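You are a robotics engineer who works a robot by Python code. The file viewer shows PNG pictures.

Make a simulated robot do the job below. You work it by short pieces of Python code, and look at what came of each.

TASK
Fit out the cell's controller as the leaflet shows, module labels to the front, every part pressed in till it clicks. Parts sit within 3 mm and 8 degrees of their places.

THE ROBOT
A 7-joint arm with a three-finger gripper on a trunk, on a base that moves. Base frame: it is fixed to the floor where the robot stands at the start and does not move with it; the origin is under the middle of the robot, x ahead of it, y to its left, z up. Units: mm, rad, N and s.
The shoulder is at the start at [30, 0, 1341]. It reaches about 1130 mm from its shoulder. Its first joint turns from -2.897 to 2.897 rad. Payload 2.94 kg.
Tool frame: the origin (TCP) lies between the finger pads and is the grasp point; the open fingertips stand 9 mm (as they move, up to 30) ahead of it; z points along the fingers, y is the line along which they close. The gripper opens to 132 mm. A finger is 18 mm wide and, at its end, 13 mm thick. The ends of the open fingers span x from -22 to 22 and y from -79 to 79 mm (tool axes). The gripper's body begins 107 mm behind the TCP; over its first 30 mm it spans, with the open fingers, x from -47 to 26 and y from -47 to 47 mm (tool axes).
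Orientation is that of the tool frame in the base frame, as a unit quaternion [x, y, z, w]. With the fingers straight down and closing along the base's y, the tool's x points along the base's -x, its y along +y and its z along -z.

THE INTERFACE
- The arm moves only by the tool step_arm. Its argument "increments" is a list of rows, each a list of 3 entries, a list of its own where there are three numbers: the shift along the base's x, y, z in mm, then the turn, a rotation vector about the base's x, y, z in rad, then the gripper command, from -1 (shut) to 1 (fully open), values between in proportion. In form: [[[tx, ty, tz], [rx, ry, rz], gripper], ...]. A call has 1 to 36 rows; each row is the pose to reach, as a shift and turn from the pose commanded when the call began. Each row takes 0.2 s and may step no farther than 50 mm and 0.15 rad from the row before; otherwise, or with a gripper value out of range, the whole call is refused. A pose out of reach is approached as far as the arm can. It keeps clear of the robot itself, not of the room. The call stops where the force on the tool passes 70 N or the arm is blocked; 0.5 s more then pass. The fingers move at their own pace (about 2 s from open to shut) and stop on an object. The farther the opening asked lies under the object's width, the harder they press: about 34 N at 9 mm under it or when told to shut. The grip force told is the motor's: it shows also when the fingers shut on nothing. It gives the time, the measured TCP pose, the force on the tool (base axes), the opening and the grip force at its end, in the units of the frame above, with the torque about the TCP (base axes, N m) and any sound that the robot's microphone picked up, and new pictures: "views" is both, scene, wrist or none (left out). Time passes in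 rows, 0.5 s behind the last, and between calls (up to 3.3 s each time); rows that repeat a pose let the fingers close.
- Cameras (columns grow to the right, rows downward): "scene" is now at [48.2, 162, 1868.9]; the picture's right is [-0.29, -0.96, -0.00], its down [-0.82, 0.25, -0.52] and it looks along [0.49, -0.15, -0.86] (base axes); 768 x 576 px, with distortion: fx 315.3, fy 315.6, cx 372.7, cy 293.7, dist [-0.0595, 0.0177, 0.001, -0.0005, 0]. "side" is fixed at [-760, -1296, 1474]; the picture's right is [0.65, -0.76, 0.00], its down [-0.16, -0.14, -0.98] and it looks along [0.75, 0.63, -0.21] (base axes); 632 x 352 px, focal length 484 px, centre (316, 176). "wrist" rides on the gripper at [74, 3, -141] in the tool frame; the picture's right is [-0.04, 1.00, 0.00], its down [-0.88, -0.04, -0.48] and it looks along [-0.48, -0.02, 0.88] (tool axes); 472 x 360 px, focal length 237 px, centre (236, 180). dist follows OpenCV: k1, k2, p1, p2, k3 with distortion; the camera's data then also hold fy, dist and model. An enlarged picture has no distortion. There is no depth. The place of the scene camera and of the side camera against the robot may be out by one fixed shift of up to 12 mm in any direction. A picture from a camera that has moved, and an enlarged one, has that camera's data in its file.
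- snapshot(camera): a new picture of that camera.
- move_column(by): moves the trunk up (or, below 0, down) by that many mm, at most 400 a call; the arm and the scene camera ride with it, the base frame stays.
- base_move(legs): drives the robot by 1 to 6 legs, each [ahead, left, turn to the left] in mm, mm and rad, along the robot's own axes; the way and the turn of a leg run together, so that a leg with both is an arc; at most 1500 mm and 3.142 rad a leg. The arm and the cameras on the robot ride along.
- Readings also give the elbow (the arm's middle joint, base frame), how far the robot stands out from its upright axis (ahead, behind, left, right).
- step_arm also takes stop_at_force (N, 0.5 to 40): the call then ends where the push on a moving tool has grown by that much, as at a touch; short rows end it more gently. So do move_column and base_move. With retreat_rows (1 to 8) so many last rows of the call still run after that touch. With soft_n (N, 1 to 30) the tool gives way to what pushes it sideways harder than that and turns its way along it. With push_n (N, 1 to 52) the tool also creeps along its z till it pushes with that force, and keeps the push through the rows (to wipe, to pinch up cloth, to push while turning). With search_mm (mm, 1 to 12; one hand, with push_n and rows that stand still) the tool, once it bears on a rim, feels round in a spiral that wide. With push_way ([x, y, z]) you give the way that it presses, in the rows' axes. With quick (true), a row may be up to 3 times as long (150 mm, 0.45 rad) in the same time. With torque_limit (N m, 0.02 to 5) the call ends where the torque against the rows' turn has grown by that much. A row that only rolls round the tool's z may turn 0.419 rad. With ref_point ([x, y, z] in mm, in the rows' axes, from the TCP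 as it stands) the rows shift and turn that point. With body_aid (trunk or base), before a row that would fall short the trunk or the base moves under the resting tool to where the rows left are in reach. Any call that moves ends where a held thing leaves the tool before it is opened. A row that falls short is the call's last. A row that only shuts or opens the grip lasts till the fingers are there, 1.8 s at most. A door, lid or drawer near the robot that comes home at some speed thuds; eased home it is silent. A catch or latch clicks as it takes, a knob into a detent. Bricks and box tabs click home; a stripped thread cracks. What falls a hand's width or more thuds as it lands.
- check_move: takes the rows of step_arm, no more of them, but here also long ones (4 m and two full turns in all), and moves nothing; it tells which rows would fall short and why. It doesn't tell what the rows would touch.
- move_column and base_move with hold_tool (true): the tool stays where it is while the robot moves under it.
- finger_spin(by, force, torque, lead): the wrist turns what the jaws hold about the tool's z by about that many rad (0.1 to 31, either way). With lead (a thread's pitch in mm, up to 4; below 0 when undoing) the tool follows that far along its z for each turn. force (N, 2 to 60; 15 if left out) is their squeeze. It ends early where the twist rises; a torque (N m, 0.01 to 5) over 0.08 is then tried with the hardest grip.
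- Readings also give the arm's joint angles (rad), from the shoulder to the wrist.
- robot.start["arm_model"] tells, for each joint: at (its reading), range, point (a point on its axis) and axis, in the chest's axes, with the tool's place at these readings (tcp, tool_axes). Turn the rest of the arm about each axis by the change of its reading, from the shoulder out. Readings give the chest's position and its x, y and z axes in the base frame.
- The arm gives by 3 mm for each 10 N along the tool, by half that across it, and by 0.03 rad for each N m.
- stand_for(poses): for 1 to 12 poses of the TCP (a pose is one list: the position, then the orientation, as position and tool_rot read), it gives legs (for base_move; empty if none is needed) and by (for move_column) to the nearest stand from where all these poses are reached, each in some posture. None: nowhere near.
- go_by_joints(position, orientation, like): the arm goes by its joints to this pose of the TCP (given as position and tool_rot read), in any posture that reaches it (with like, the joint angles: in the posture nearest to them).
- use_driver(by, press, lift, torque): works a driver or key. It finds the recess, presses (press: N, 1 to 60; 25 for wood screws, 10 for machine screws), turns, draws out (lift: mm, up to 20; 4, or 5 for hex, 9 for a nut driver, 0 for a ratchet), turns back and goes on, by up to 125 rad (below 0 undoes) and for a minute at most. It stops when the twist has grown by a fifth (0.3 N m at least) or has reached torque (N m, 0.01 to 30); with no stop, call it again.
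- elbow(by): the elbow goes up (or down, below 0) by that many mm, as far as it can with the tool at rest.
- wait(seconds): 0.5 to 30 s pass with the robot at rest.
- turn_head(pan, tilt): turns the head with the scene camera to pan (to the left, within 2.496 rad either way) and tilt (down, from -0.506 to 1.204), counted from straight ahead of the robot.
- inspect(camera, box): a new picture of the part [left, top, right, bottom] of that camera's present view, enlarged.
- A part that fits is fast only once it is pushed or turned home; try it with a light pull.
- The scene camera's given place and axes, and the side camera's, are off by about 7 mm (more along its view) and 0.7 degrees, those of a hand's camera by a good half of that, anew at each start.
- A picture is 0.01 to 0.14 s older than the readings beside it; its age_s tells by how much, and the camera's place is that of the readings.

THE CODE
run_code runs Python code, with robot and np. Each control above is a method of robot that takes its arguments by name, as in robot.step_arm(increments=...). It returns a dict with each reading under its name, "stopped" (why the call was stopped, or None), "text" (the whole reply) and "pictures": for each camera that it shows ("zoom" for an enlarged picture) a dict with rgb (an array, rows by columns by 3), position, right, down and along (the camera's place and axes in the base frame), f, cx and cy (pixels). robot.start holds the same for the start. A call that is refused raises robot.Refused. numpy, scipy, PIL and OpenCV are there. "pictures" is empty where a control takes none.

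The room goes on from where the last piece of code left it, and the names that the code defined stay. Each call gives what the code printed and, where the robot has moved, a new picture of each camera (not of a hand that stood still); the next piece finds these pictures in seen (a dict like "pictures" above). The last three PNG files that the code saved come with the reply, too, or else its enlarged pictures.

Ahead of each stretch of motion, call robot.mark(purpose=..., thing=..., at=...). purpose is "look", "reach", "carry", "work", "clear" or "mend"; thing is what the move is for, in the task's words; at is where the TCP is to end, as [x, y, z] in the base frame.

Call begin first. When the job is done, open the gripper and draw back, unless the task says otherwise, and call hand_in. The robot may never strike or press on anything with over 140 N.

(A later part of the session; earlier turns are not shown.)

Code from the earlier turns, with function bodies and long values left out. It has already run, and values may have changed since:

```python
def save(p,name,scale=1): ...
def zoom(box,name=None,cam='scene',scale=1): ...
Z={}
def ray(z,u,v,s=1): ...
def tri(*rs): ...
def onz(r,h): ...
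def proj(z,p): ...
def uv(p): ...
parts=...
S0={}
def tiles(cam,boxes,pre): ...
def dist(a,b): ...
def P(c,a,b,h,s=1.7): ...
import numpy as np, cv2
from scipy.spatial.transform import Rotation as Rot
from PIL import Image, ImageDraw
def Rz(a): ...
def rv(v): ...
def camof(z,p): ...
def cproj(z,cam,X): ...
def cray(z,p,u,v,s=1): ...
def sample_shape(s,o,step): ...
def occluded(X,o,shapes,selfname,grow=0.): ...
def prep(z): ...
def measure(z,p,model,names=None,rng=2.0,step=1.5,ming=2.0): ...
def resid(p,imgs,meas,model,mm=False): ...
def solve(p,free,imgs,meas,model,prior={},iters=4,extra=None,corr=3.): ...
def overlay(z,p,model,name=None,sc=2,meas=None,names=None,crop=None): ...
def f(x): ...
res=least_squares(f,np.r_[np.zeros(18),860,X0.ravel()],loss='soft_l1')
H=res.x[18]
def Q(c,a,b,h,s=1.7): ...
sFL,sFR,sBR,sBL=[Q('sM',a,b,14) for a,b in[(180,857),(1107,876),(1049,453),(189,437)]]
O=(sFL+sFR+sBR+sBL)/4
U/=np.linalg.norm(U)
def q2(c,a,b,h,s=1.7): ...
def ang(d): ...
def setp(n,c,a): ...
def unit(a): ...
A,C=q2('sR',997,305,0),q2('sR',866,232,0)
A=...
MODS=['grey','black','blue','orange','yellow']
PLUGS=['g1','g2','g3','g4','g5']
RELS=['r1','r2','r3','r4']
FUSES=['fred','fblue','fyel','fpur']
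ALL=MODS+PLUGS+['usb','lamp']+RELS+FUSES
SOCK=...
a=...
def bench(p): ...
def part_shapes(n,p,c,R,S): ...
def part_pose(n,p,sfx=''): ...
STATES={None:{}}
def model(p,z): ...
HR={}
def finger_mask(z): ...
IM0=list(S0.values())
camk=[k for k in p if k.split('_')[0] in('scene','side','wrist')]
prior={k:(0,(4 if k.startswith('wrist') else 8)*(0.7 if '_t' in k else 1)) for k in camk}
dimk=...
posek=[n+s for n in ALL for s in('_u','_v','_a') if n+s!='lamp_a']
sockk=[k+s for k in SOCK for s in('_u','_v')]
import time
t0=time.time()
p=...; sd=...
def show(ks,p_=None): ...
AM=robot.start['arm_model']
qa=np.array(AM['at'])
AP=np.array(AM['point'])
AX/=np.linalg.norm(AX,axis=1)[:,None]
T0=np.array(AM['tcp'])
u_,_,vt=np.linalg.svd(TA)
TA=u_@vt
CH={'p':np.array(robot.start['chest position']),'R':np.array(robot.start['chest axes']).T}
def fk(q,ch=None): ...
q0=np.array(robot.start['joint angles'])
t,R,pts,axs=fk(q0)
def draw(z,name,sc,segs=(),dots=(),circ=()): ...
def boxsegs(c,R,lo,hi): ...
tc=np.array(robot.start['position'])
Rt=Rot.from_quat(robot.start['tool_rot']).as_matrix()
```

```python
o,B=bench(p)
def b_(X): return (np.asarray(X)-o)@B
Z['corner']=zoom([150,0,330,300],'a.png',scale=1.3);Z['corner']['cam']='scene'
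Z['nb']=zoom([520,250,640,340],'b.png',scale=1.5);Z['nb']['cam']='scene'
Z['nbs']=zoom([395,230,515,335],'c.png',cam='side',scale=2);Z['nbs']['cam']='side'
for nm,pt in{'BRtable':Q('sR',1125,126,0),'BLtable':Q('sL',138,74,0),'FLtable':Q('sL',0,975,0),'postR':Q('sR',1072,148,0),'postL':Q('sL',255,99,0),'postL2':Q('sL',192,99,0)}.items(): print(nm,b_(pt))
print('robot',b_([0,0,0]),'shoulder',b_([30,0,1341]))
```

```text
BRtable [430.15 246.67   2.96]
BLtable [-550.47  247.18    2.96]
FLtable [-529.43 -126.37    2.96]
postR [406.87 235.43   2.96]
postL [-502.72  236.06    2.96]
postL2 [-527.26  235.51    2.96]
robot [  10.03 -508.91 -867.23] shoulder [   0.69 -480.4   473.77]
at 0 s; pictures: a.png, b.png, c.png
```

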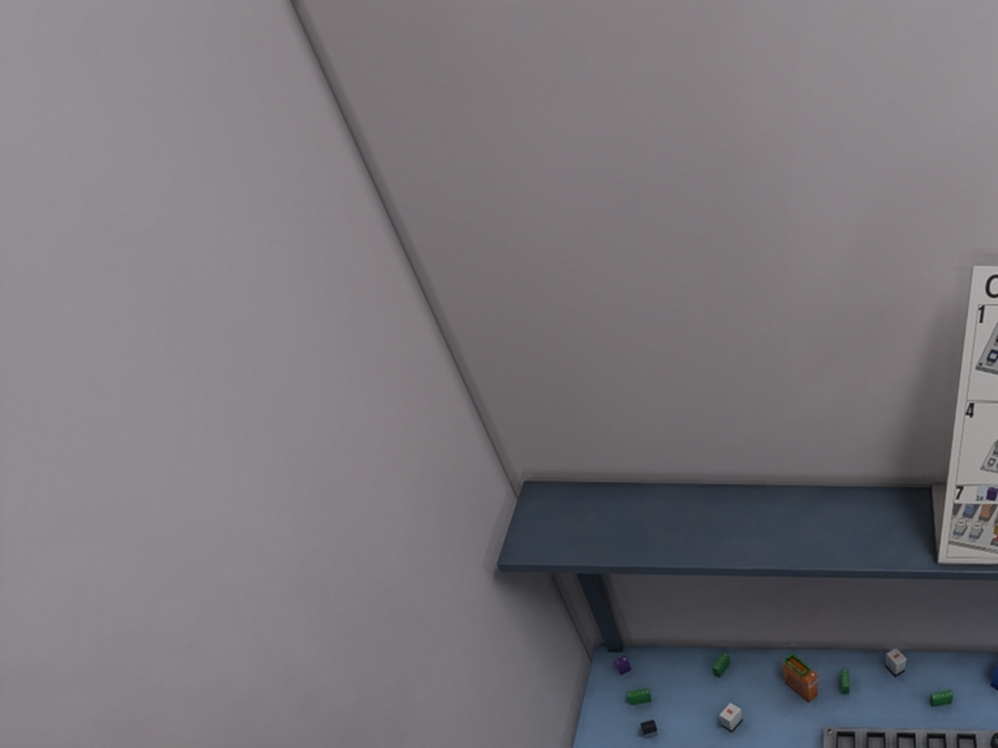

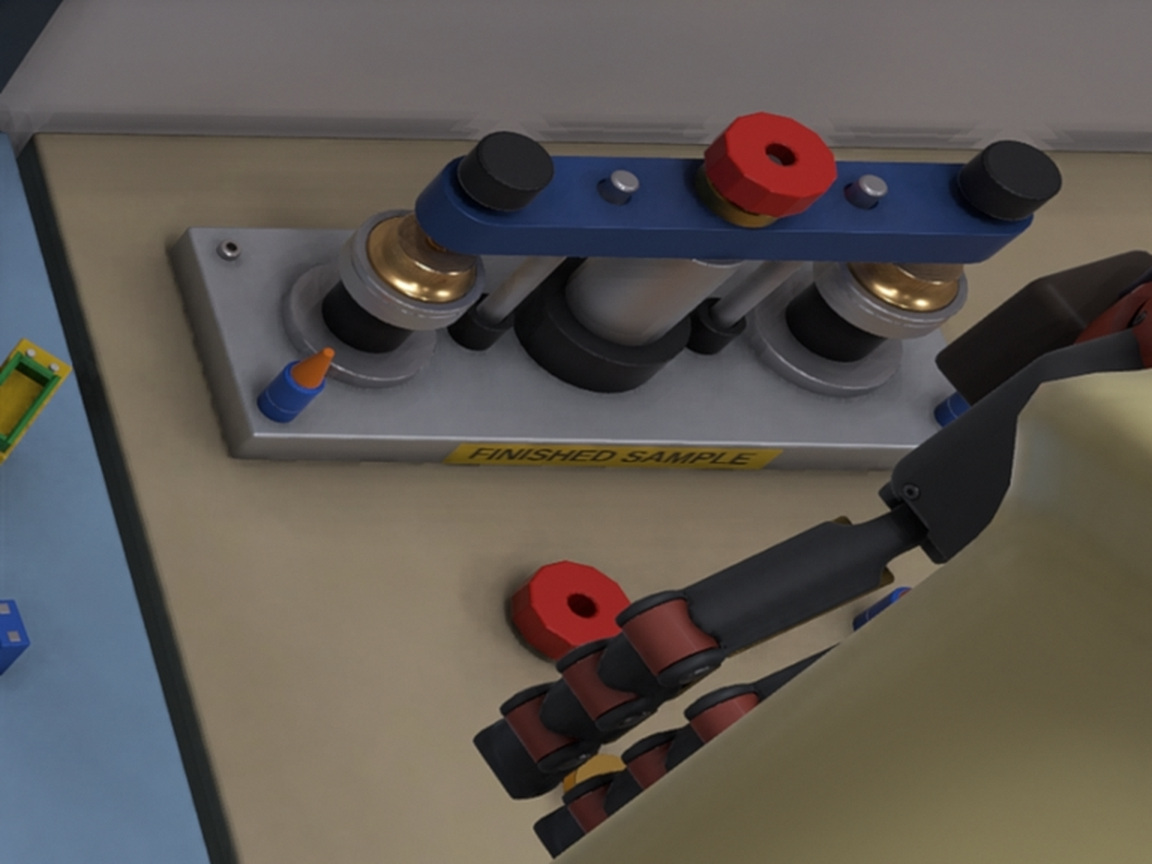

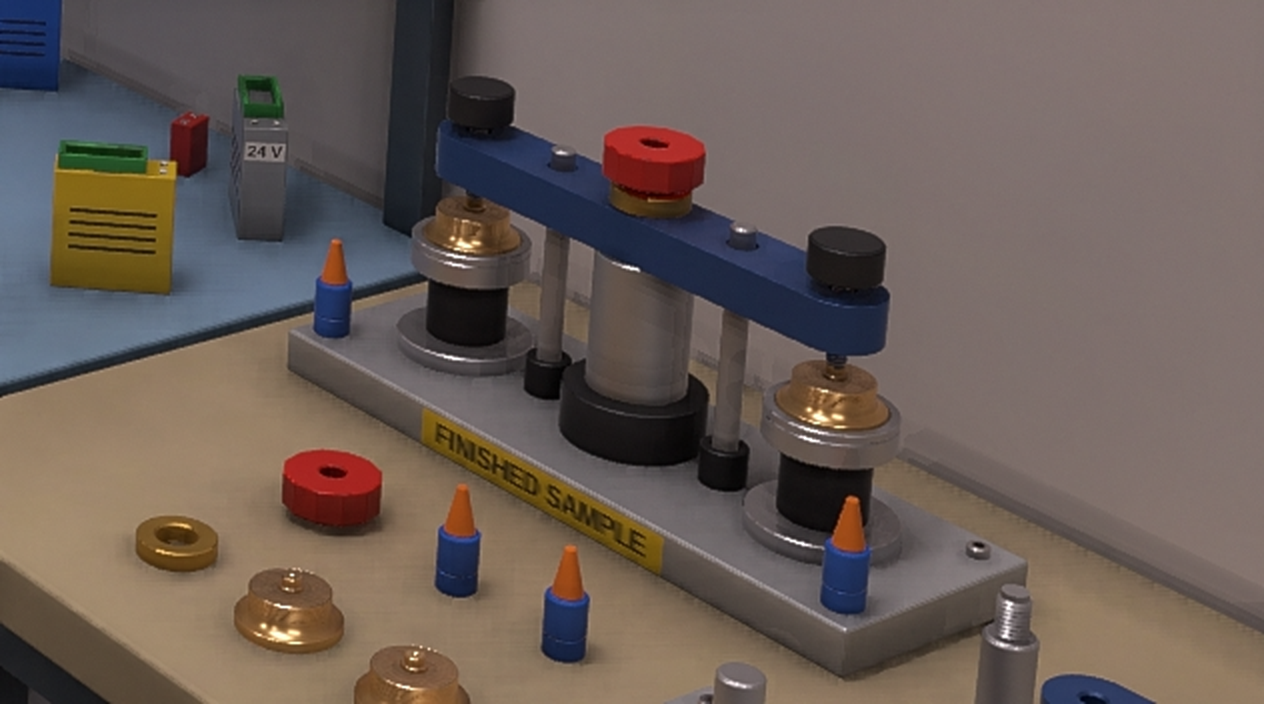

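```python
print('knob',b_(tri(cray(Z['nb'],p,510,165,1.5),cray(Z['nbs'],p,482,88,2))[0]),'tip',b_(tri(cray(Z['nb'],p,328,352,1.5),cray(Z['nbs'],p,336,241,2))[0]),'red',b_(tri(cray(Z['nb'],p,780,155,1.5),cray(Z['nbs'],p,655,143,2))[0]))
# room corner: vertical line
r1=cray(Z['corner'],p,295,0,1.3);r1b=cray(Z['corner'],p,588,660,1.3);r2=cray(Z['sideG'],p,772,300,3)
for ra in(r1,r1b):
    A=np.array([ra[1][:2],-r2[1][:2]]).T;s=np.linalg.solve(A,(r2[0]-ra[0])[:2]);print('corner',b_(ra[0]+s[0]*ra[1]))
print('shelf FL',b_(onz(cray(Z['corner'],p,499,566,1.3),p['H']+344)),'shelf BL',b_(onz(cray(Z['corner'],p,524,482,1.3),p['H']+344)))
Z['fl']=zoom([260,380,320,570]);Z['fl']['cam']='scene';save(Z['fl'],'a.png')
def toolR(psi,th,roll=0):
    d=np.array([np.cos(np.radians(psi)),np.sin(np.radians(psi)),0]);e=np.array([0,0,1.]);t=np.radians(th)
    x=np.cos(t)*d-np.sin(t)*e;z=-np.sin(t)*d-np.cos(t)*e
    return np.stack([x,np.cross(z,x),z],1)@rv([np.radians(roll),0,0])
def ik(t,R,q,ch,j3=None,it=60,W=None):
    q=np.array(q,float)
    for _ in range(it):
        t0,R0,pts,axs=fk(q,ch);e=np.r_[(t-t0)/300,Rot.from_matrix(R@R0.T).as_rotvec()]
        J=np.vstack([np.cross(axs,t0-pts).T/300,axs.T])
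        if j3 is not None: J=np.vstack([J,[0,0,1,0,0,0,0]]);e=np.r_[e,j3-q[2]]
        if np.abs(e).max()<1e-4:break
        dq=J.T@np.linalg.solve(J@J.T+1e-4*np.eye(len(J)),e);dq*=min(1,0.3/np.abs(dq).max());q+=dq
    return q,np.abs(e).max()
def tipz(w): return 30-50+np.sqrt(50**2-(abs(w-50)/2)**2)
for dz in(0,-200,-300,-380):
    ch={'p':CH['p']+[0,0,dz],'R':CH['R']};print('trunk',dz)
    for nm,u_,v_,h,psi,th in[('m3',-38,46,45,-90,30),('k1',-130,-45,40,-90,0),('fpur',-494,200,40,-53,28),('g2',-334,206,40,-116,26),('grey',347,187,60,-36,35),('blue',130,197,50,-39,35),('plug5',54,52,110,-90,10)]:
        t=o+B@[u_,v_,h];R=B@toolR(psi,th);s=''
        for j3 in(0.0,0.4,0.8):
            q,e=ik(t,R,[-np.arctan2(t[1],t[0]-30),0.4,j3,1.5,0,0.9,0],ch,j3);_,_,pts,axs=fk(q,ch)
            s+=f' | {q} pitch {np.degrees(np.arcsin(-axs[4][2])):.0f}'+(' X' if e>1e-2 else '')
        print(nm,s)
```

```text
knob [539.95 135.92 137.83] tip [498.53  97.74  62.13] red [635.96 135.87 145.9 ]
corner [-572.27  258.02  798.62]
corner [-582.23  263.32  -57.52]
shelf FL [-549.26  106.14  344.  ] shelf BL [-552.58  250.84  344.  ]
trunk 0
m3  | [ 0.22  0.97 -0.    2.26  0.08 -0.62  0.02] pitch 85 | [ 0.22  0.75  0.4   2.04  0.09 -0.57  0.01] pitch 87 | [ 0.22  0.51  0.8   1.79  0.11 -0.48 -0.01] pitch 87
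k1  | [ 0.03  0.91 -0.    2.15  0.    0.09  0.29] pitch 85 | [0.03 0.69 0.4  1.92 0.   0.13 0.29] pitch 83 | [0.03 0.46 0.8  1.66 0.   0.22 0.29] pitch 78
fpur  | [-0.31  1.23 -0.    1.27  0.06  0.15 -0.08] pitch 53 | [-0.31  1.06  0.4   1.    0.05  0.2  -0.07] pitch 50 | [-0.31  0.92  0.8   0.63  0.03  0.31 -0.05] pitch 45
g2  | [-0.27  1.2  -0.    1.35 -0.86  0.52  1.79] pitch 56 | [-0.27  1.01  0.4   1.08 -0.81  0.55  1.72] pitch 53 | [-0.27  0.86  0.8   0.74 -0.71  0.62  1.6 ] pitch 48
grey  | [ 1.    1.28 -0.    1.13  0.79  0.94 -2.18] pitch 48 | [ 1.    1.11  0.4   0.85  0.76  0.97 -2.13] pitch 45 | [ 1.    1.    0.8   0.44  0.71  1.06 -2.04] pitch 39
blue  | [ 0.72  1.13 -0.    1.58  1.22  0.63 -2.39] pitch 65 | [ 0.72  0.94  0.4   1.33  1.17  0.64 -2.32] pitch 63 | [ 0.72  0.76  0.8   1.02  1.07  0.68 -2.19] pitch 58
plug5  | [ 0.43  0.78 -0.    2.1   0.22  0.09 -0.33] pitch 75 | [ 0.43  0.57  0.4   1.87  0.15  0.13 -0.25] pitch 73 | [ 0.43  0.34  0.8   1.61  0.09  0.21 -0.19] pitch 68
trunk -200
m3  | [ 0.22  0.45  0.    2.39  0.22 -0.22 -0.13] pitch 73 | [ 0.22  0.22  0.4   2.17  0.28 -0.17 -0.2 ] pitch 70 | [ 0.22 -0.03  0.8   1.92  0.62 -0.08 -0.53] pitch 64
k1  | [ 0.03  0.45 -0.    2.22  0.    0.47  0.29] pitch 63 | [0.03 0.23 0.4  2.   0.   0.51 0.29] pitch 61 | [ 0.03 -0.    0.8   1.75  0.    0.6   0.29] pitch 56
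fpur  | [-0.31  0.91 -0.    1.38  0.03  0.36 -0.04] pitch 41 | [-0.31  0.72  0.4   1.12  0.02  0.41 -0.04] pitch 39 | [-0.31  0.57  0.8   0.78  0.02  0.5  -0.04] pitch 33
g2  | [-0.27  0.87 -0.    1.45 -0.64  0.68  1.52] pitch 43 | [-0.27  0.68  0.4   1.2  -0.61  0.72  1.48] pitch 40 | [-0.27  0.52  0.8   0.87 -0.56  0.8   1.4 ] pitch 35
grey  | [ 1.    0.96 -0.    1.25  0.71  1.08 -2.02] pitch 37 | [ 1.    0.79  0.4   0.98  0.69  1.12 -1.98] pitch 34 | [ 1.    0.65  0.8   0.62  0.66  1.2  -1.91] pitch 28
blue  | [ 0.72  0.77 -0.    1.69  0.96  0.74 -2.04] pitch 51 | [ 0.72  0.57  0.4   1.45  0.92  0.77 -1.99] pitch 49 | [ 0.72  0.39  0.8   1.15  0.86  0.82 -1.9 ] pitch 44
plug5  | [ 0.43  0.38 -0.    2.1   0.04  0.49 -0.14] pitch 52 | [ 0.43  0.16  0.4   1.87  0.04  0.53 -0.14] pitch 50 | [ 0.43 -0.06  0.8   1.61  0.03  0.62 -0.13] pitch 45
trunk -300
m3  | [ 0.22  0.22  0.    2.35 -0.78  0.07  0.87] pitch 57 | [ 0.22 -0.01  0.4   2.13 -0.46  0.11  0.54] pitch 54 | [ 0.22 -0.26  0.8   1.89 -0.25  0.2   0.33] pitch 49
k1  | [0.03 0.26 0.   2.17 0.   0.71 0.29] pitch 50 | [ 0.03  0.04  0.4   1.95 -0.    0.75  0.29] pitch 47 | [ 0.03 -0.19  0.8   1.69 -0.    0.84  0.29] pitch 42
fpur  | [-0.31  0.78 -0.    1.35  0.02  0.52 -0.04] pitch 32 | [-0.31  0.6   0.4   1.09  0.02  0.56 -0.03] pitch 30 | [-0.31  0.45  0.8   0.74  0.02  0.66 -0.03] pitch 24
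g2  | [-0.27  0.74 -0.    1.42 -0.55  0.82  1.39] pitch 34 | [-0.27  0.55  0.4   1.16 -0.53  0.85  1.36] pitch 31 | [-0.27  0.39  0.8   0.83 -0.49  0.94  1.3 ] pitch 26
grey  | [ 1.    0.85 -0.    1.22  0.66  1.2  -1.91] pitch 28 | [ 1.    0.67  0.4   0.95  0.65  1.24 -1.88] pitch 26 | [ 1.    0.54  0.8   0.57  0.63  1.33 -1.81] pitch 19
blue  | [ 0.72  0.63 -0.    1.67  0.83  0.85 -1.86] pitch 42 | [ 0.72  0.43  0.4   1.42  0.8   0.88 -1.82] pitch 39 | [ 0.72  0.24  0.8   1.13  0.75  0.94 -1.74] pitch 34
plug5  | [ 0.43  0.23 -0.    2.02  0.03  0.72 -0.13] pitch 39 | [ 0.43  0.02  0.4   1.79  0.03  0.76 -0.13] pitch 36 | [ 0.43 -0.2   0.8   1.52  0.03  0.85 -0.12] pitch 32
trunk -380
m3  | [ 0.22  0.07 -0.    2.28 -0.18  0.27  0.26] pitch 45 | [ 0.22 -0.15  0.4   2.06 -0.16  0.32  0.23] pitch 42 | [ 0.22 -0.4   0.8   1.81 -0.12  0.41  0.2 ] pitch 37
k1  | [ 0.03  0.14 -0.    2.09 -0.    0.9   0.29] pitch 38 | [ 0.03 -0.07  0.4   1.86 -0.    0.95  0.29] pitch 36 | [ 0.03 -0.29  0.8   1.6  -0.    1.03  0.29] pitch 31
fpur  | [-0.31  0.71 -0.    1.28  0.02  0.66 -0.03] pitch 24 | [-0.31  0.53  0.4   1.02  0.02  0.71 -0.03] pitch 21 | [-0.31  0.39  0.8   0.65  0.01  0.81 -0.03] pitch 15
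g2  | [-0.27  0.66 -0.    1.35 -0.49  0.94  1.29] pitch 26 | [-0.27  0.48  0.4   1.09 -0.47  0.98  1.27] pitch 23 | [-0.27  0.33  0.8   0.75 -0.45  1.07  1.22] pitch 17
grey  | [ 1.    0.78 -0.    1.15  0.63  1.31 -1.82] pitch 20 | [ 1.    0.61  0.4   0.86  0.63  1.36 -1.79] pitch 17 | [ 1.    0.49  0.8   0.46  0.61  1.45 -1.72] pitch 10
blue  | [ 0.72  0.53  0.    1.61  0.74  0.96 -1.72] pitch 33 | [ 0.72  0.34  0.4   1.36  0.72  0.99 -1.69] pitch 30 | [ 0.72  0.16  0.8   1.06  0.69  1.05 -1.62] pitch 25
plug5  | [ 0.43  0.14 -0.    1.91  0.02  0.91 -0.12] pitch 28 | [ 0.43 -0.06  0.4   1.68  0.02  0.95 -0.12] pitch 26 | [ 0.43 -0.27  0.8   1.4   0.02  1.03 -0.12] pitch 21
at 0 s; pictures: a.png
```

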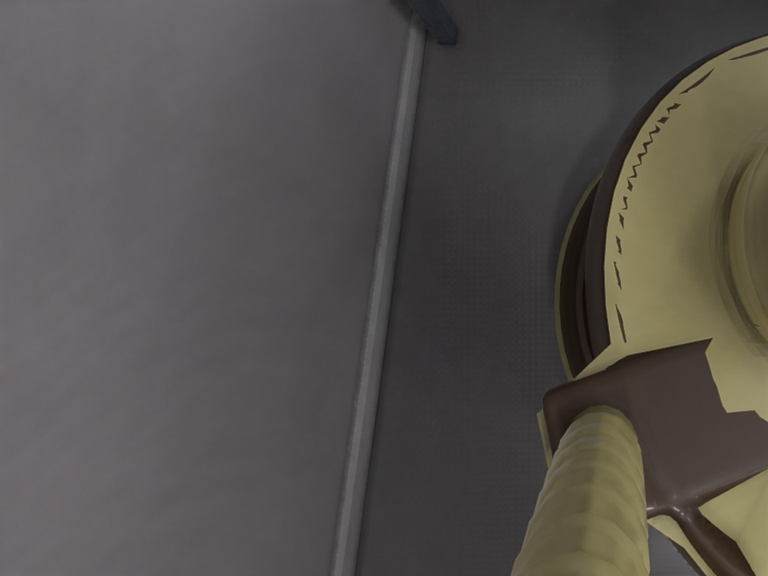

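```python
LOG=[]
def rd(r,pr=True):
    global LAST,CH
    LAST=r;LOG.append({k:v for k,v in r.items() if k!='pictures'})
    CH={'p':np.array(r['chest position']),'R':np.array(r['chest axes']).T}
    if pr: print(r['text'])
    return r
robot.mark(purpose='reach',thing='blue IN module (lower the trunk to get under the shelf)',at=[185.6,-484.5,1179.3])
r=rd(robot.move_column(by=-375,hold_tool=True))
print(fk(np.array(r['joint angles']))[0])
```

```text
time_s: 7.0
position: [185.7, -484.3, 1179.5]
tool_rot: [0.001, 1.0, 0.001, -0.001]
wrist_force: [0.2, 0.2, -0.2]
moment: [-0.01, 0.0, 0.0]
gripper_width: 132.0
grasp_force: 0.1
joint angles: [1.262, 0.061, 0.119, 1.381, 0.0, 1.581, -1.262]
elbow: [60.2, -89.9, 1404.8]
trunk travel left (down, up): [-29.0, 511.0]
robot x, y, heading: [1.2, -0.9, 0.005]
stands out: [270.0, 270.0, 271.0, 574.0]
chest position: [0.8, -2.0, 967.9]
chest axes: [[1.0, 0.0, -0.0015], [0.0, 1.0, 0.0021], [0.0015, -0.0021, 1.0]]
head pan, tilt: [-0.298, 1.025]
[ 182.63 -481.24 1182.61]
at 7 s; pictures: scene, wrist, side
```

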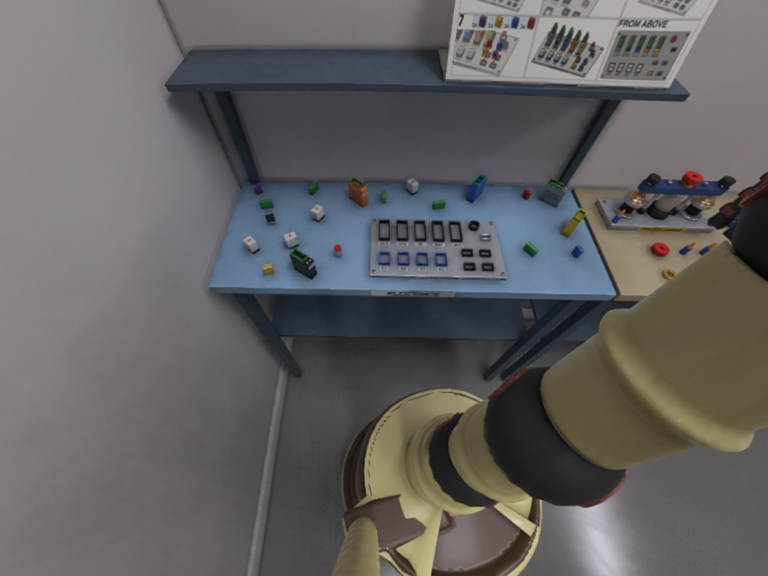

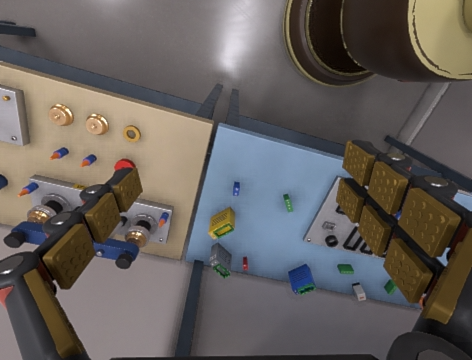

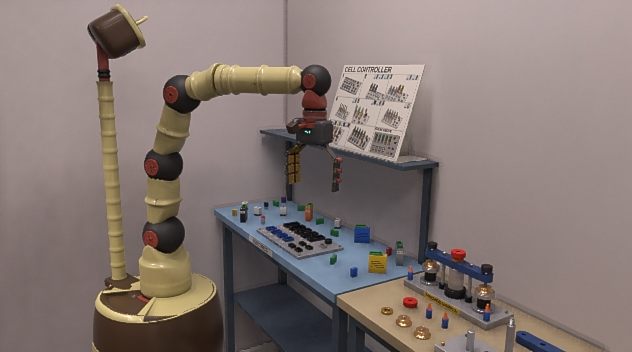

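```python
def zc(box,cam,state=None,grp=None):
    z=zoom([float(b) for b in box],cam=cam);z['cam']=cam;z['state']=state
    if grp: z['grp']=grp
    return z
S1=[zc(b,'scene') for b in[[230,175,358,271],[270,185,398,281],[365,195,493,291],[395,170,523,266],[470,170,598,266]]]
def addgrp(g,st=0.4,sr=1.0):
    ks=[f'{g}_{t}{i}' for t in'tr' for i in range(3)]
    for k in ks: p.setdefault(k,0.);prior[k]=(0,st if '_t' in k else sr)
    return ks
gk=addgrp('s1')
for z in S1: z['grp']='s1'
IM=IM0+S1
# include the gripper-independent fit
for rng in(3,2.,1.2,1.):
    meas=[measure(z,p,model,rng=rng) for z in IM]
    p,sd=solve(p,camk+gk+['Ox','Oy','H','yaw']+dimk+posek+sockk,IM,meas,model,prior,iters=2)
    r=resid(p,IM,meas,model,True);print(len(r),np.median(abs(r)))
show(camk+gk+['Ox','Oy','H','yaw']);show(['Ox','Oy','H','yaw'],sd);show(dimk);show(posek);show(sockk)
overlay(S1[2],p,model,'a.png');save(S1[0],'b.png',2);save(S1[4],'c.png',2)
```

```text
35904 0.16494697041451795
36045 0.15940446896963534
35751 0.1551398633129691
34914 0.14939500619914658
{'scene_t0': 10.39, 'scene_t1': -4.72, 'scene_t2': 0.17, 'scene_r0': -7.22, 'scene_r1': 2.7, 'scene_r2': -4.91, 'side_t0': -4.8, 'side_t1': -4.95, 'side_t2': -3.54, 'side_r0': -0.24, 'side_r1': -0.16, 'side_r2': -13.53, 'wrist_t0': 2.3, 'wrist_t1': -0.13, 'wrist_t2': 2.15, 'wrist_r0': 6.91, 'wrist_r1': -5.54, 'wrist_r2': -4.61, 's1_t0': -0.27, 's1_t1': 0.14, 's1_t2': -0.05, 's1_r0': -0.08, 's1_r1': -0.08, 's1_r2': -0.3, 'Ox': 486.1, 'Oy': -149.46, 'H': 867.75, 'yaw': -108.2}
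{'Ox': 2.27, 'Oy': 2.37, 'H': 2.15, 'yaw': 0.15}
{'mL': 55.63, 'mW': 21.79, 'mH': 57.73, 'hL': 40.79, 'hW': 18.88, 'hH': 7.34, 'hX': -5.97, 'h_w': 2.12, 'gL': 33.8, 'gW': 11.84, 'gH': 23.86, 'rL': 27.65, 'rW': 20.74, 'rH': 35.66, 'fL': 19.78, 'fW': 11.72, 'fH': 27.87, 'uL': 21.21, 'uW': 11.65, 'uH': 31.86, 'ul': 17.78, 'uw': 10.05, 'uh': 12.03, 'lR': 8.89, 'lH': 33.61, 'pL': 329.41, 'pW': 183.18, 'pH': 12.07, 'sm_a': 28.72, 'sm_b': 62.94, 'sm_h': 11.93, 'sk_a': 27.79, 'sk_b': 35.1, 'sk_h': 9.79, 'sf_a': 26.92, 'sf_b': 18.94, 'sf_h': 9.86, 'su_a': 25.21, 'su_b': 17.1, 'su_h': 8.8, 'sl_r': 13.87, 'sl_i': 8.94, 'sl_h': 13.85, 'sm_w': 2.92, 'sk_w': 3.01, 'sf_w': 2.9, 'su_w': 2.88}
{'grey_u': 346.84, 'grey_v': 186.8, 'grey_a': -36.0, 'black_u': -320.05, 'black_v': -77.15, 'black_a': -32.8, 'blue_u': 129.87, 'blue_v': 197.23, 'blue_a': 50.68, 'orange_u': -202.36, 'orange_v': 168.44, 'orange_a': -42.73, 'yellow_u': 371.92, 'yellow_v': 77.1, 'yellow_a': 49.45, 'g1_u': -457.94, 'g1_v': 140.72, 'g1_a': 13.16, 'g2_u': -333.86, 'g2_v': 205.46, 'g2_a': 64.38, 'g3_u': -131.33, 'g3_v': 177.28, 'g3_a': 93.75, 'g4_u': 21.58, 'g4_v': 148.32, 'g4_a': 12.61, 'g5_u': 242.74, 'g5_v': -2.49, 'g5_a': -54.54, 'usb_u': -431.96, 'usb_v': 78.44, 'usb_a': 19.58, 'lamp_u': -243.53, 'lamp_v': -26.01, 'r1_u': -463.13, 'r1_v': -10.82, 'r1_a': -43.07, 'r2_u': -364.2, 'r2_v': 5.42, 'r2_a': 28.25, 'r3_u': -308.05, 'r3_v': 100.61, 'r3_a': -123.56, 'r4_u': -50.05, 'r4_v': 212.22, 'r4_a': -53.01, 'fred_u': 280.1, 'fred_v': 199.74, 'fred_a': -68.38, 'fblue_u': 363.18, 'fblue_v': -7.05, 'fblue_a': -84.25, 'fyel_u': -406.06, 'fyel_v': -82.71, 'fyel_a': 21.29, 'fpur_u': -493.39, 'fpur_v': 199.58, 'fpur_a': 36.97}
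{'m1_u': -129.86, 'm1_v': 45.26, 'm2_u': -83.76, 'm2_v': 45.28, 'm3_u': -37.79, 'm3_v': 45.34, 'm4_u': 8.14, 'm4_v': 45.4, 'm5_u': 54.13, 'm5_v': 45.45, 'k1_u': -129.82, 'k1_v': -44.72, 'k2_u': -83.71, 'k2_v': -44.66, 'k3_u': -37.78, 'k3_v': -44.61, 'k4_u': 8.22, 'k4_v': -44.56, 'f1_u': 75.2, 'f1_v': -22.48, 'f2_u': 120.21, 'f2_v': -22.44, 'f3_u': 75.21, 'f3_v': -64.49, 'f4_u': 120.25, 'f4_v': -64.47, 'us_u': 130.43, 'us_v': 28.45, 'ls_u': 105.19, 'ls_v': 66.56}
at 7 s; pictures: a.png, b.png, c.png
```

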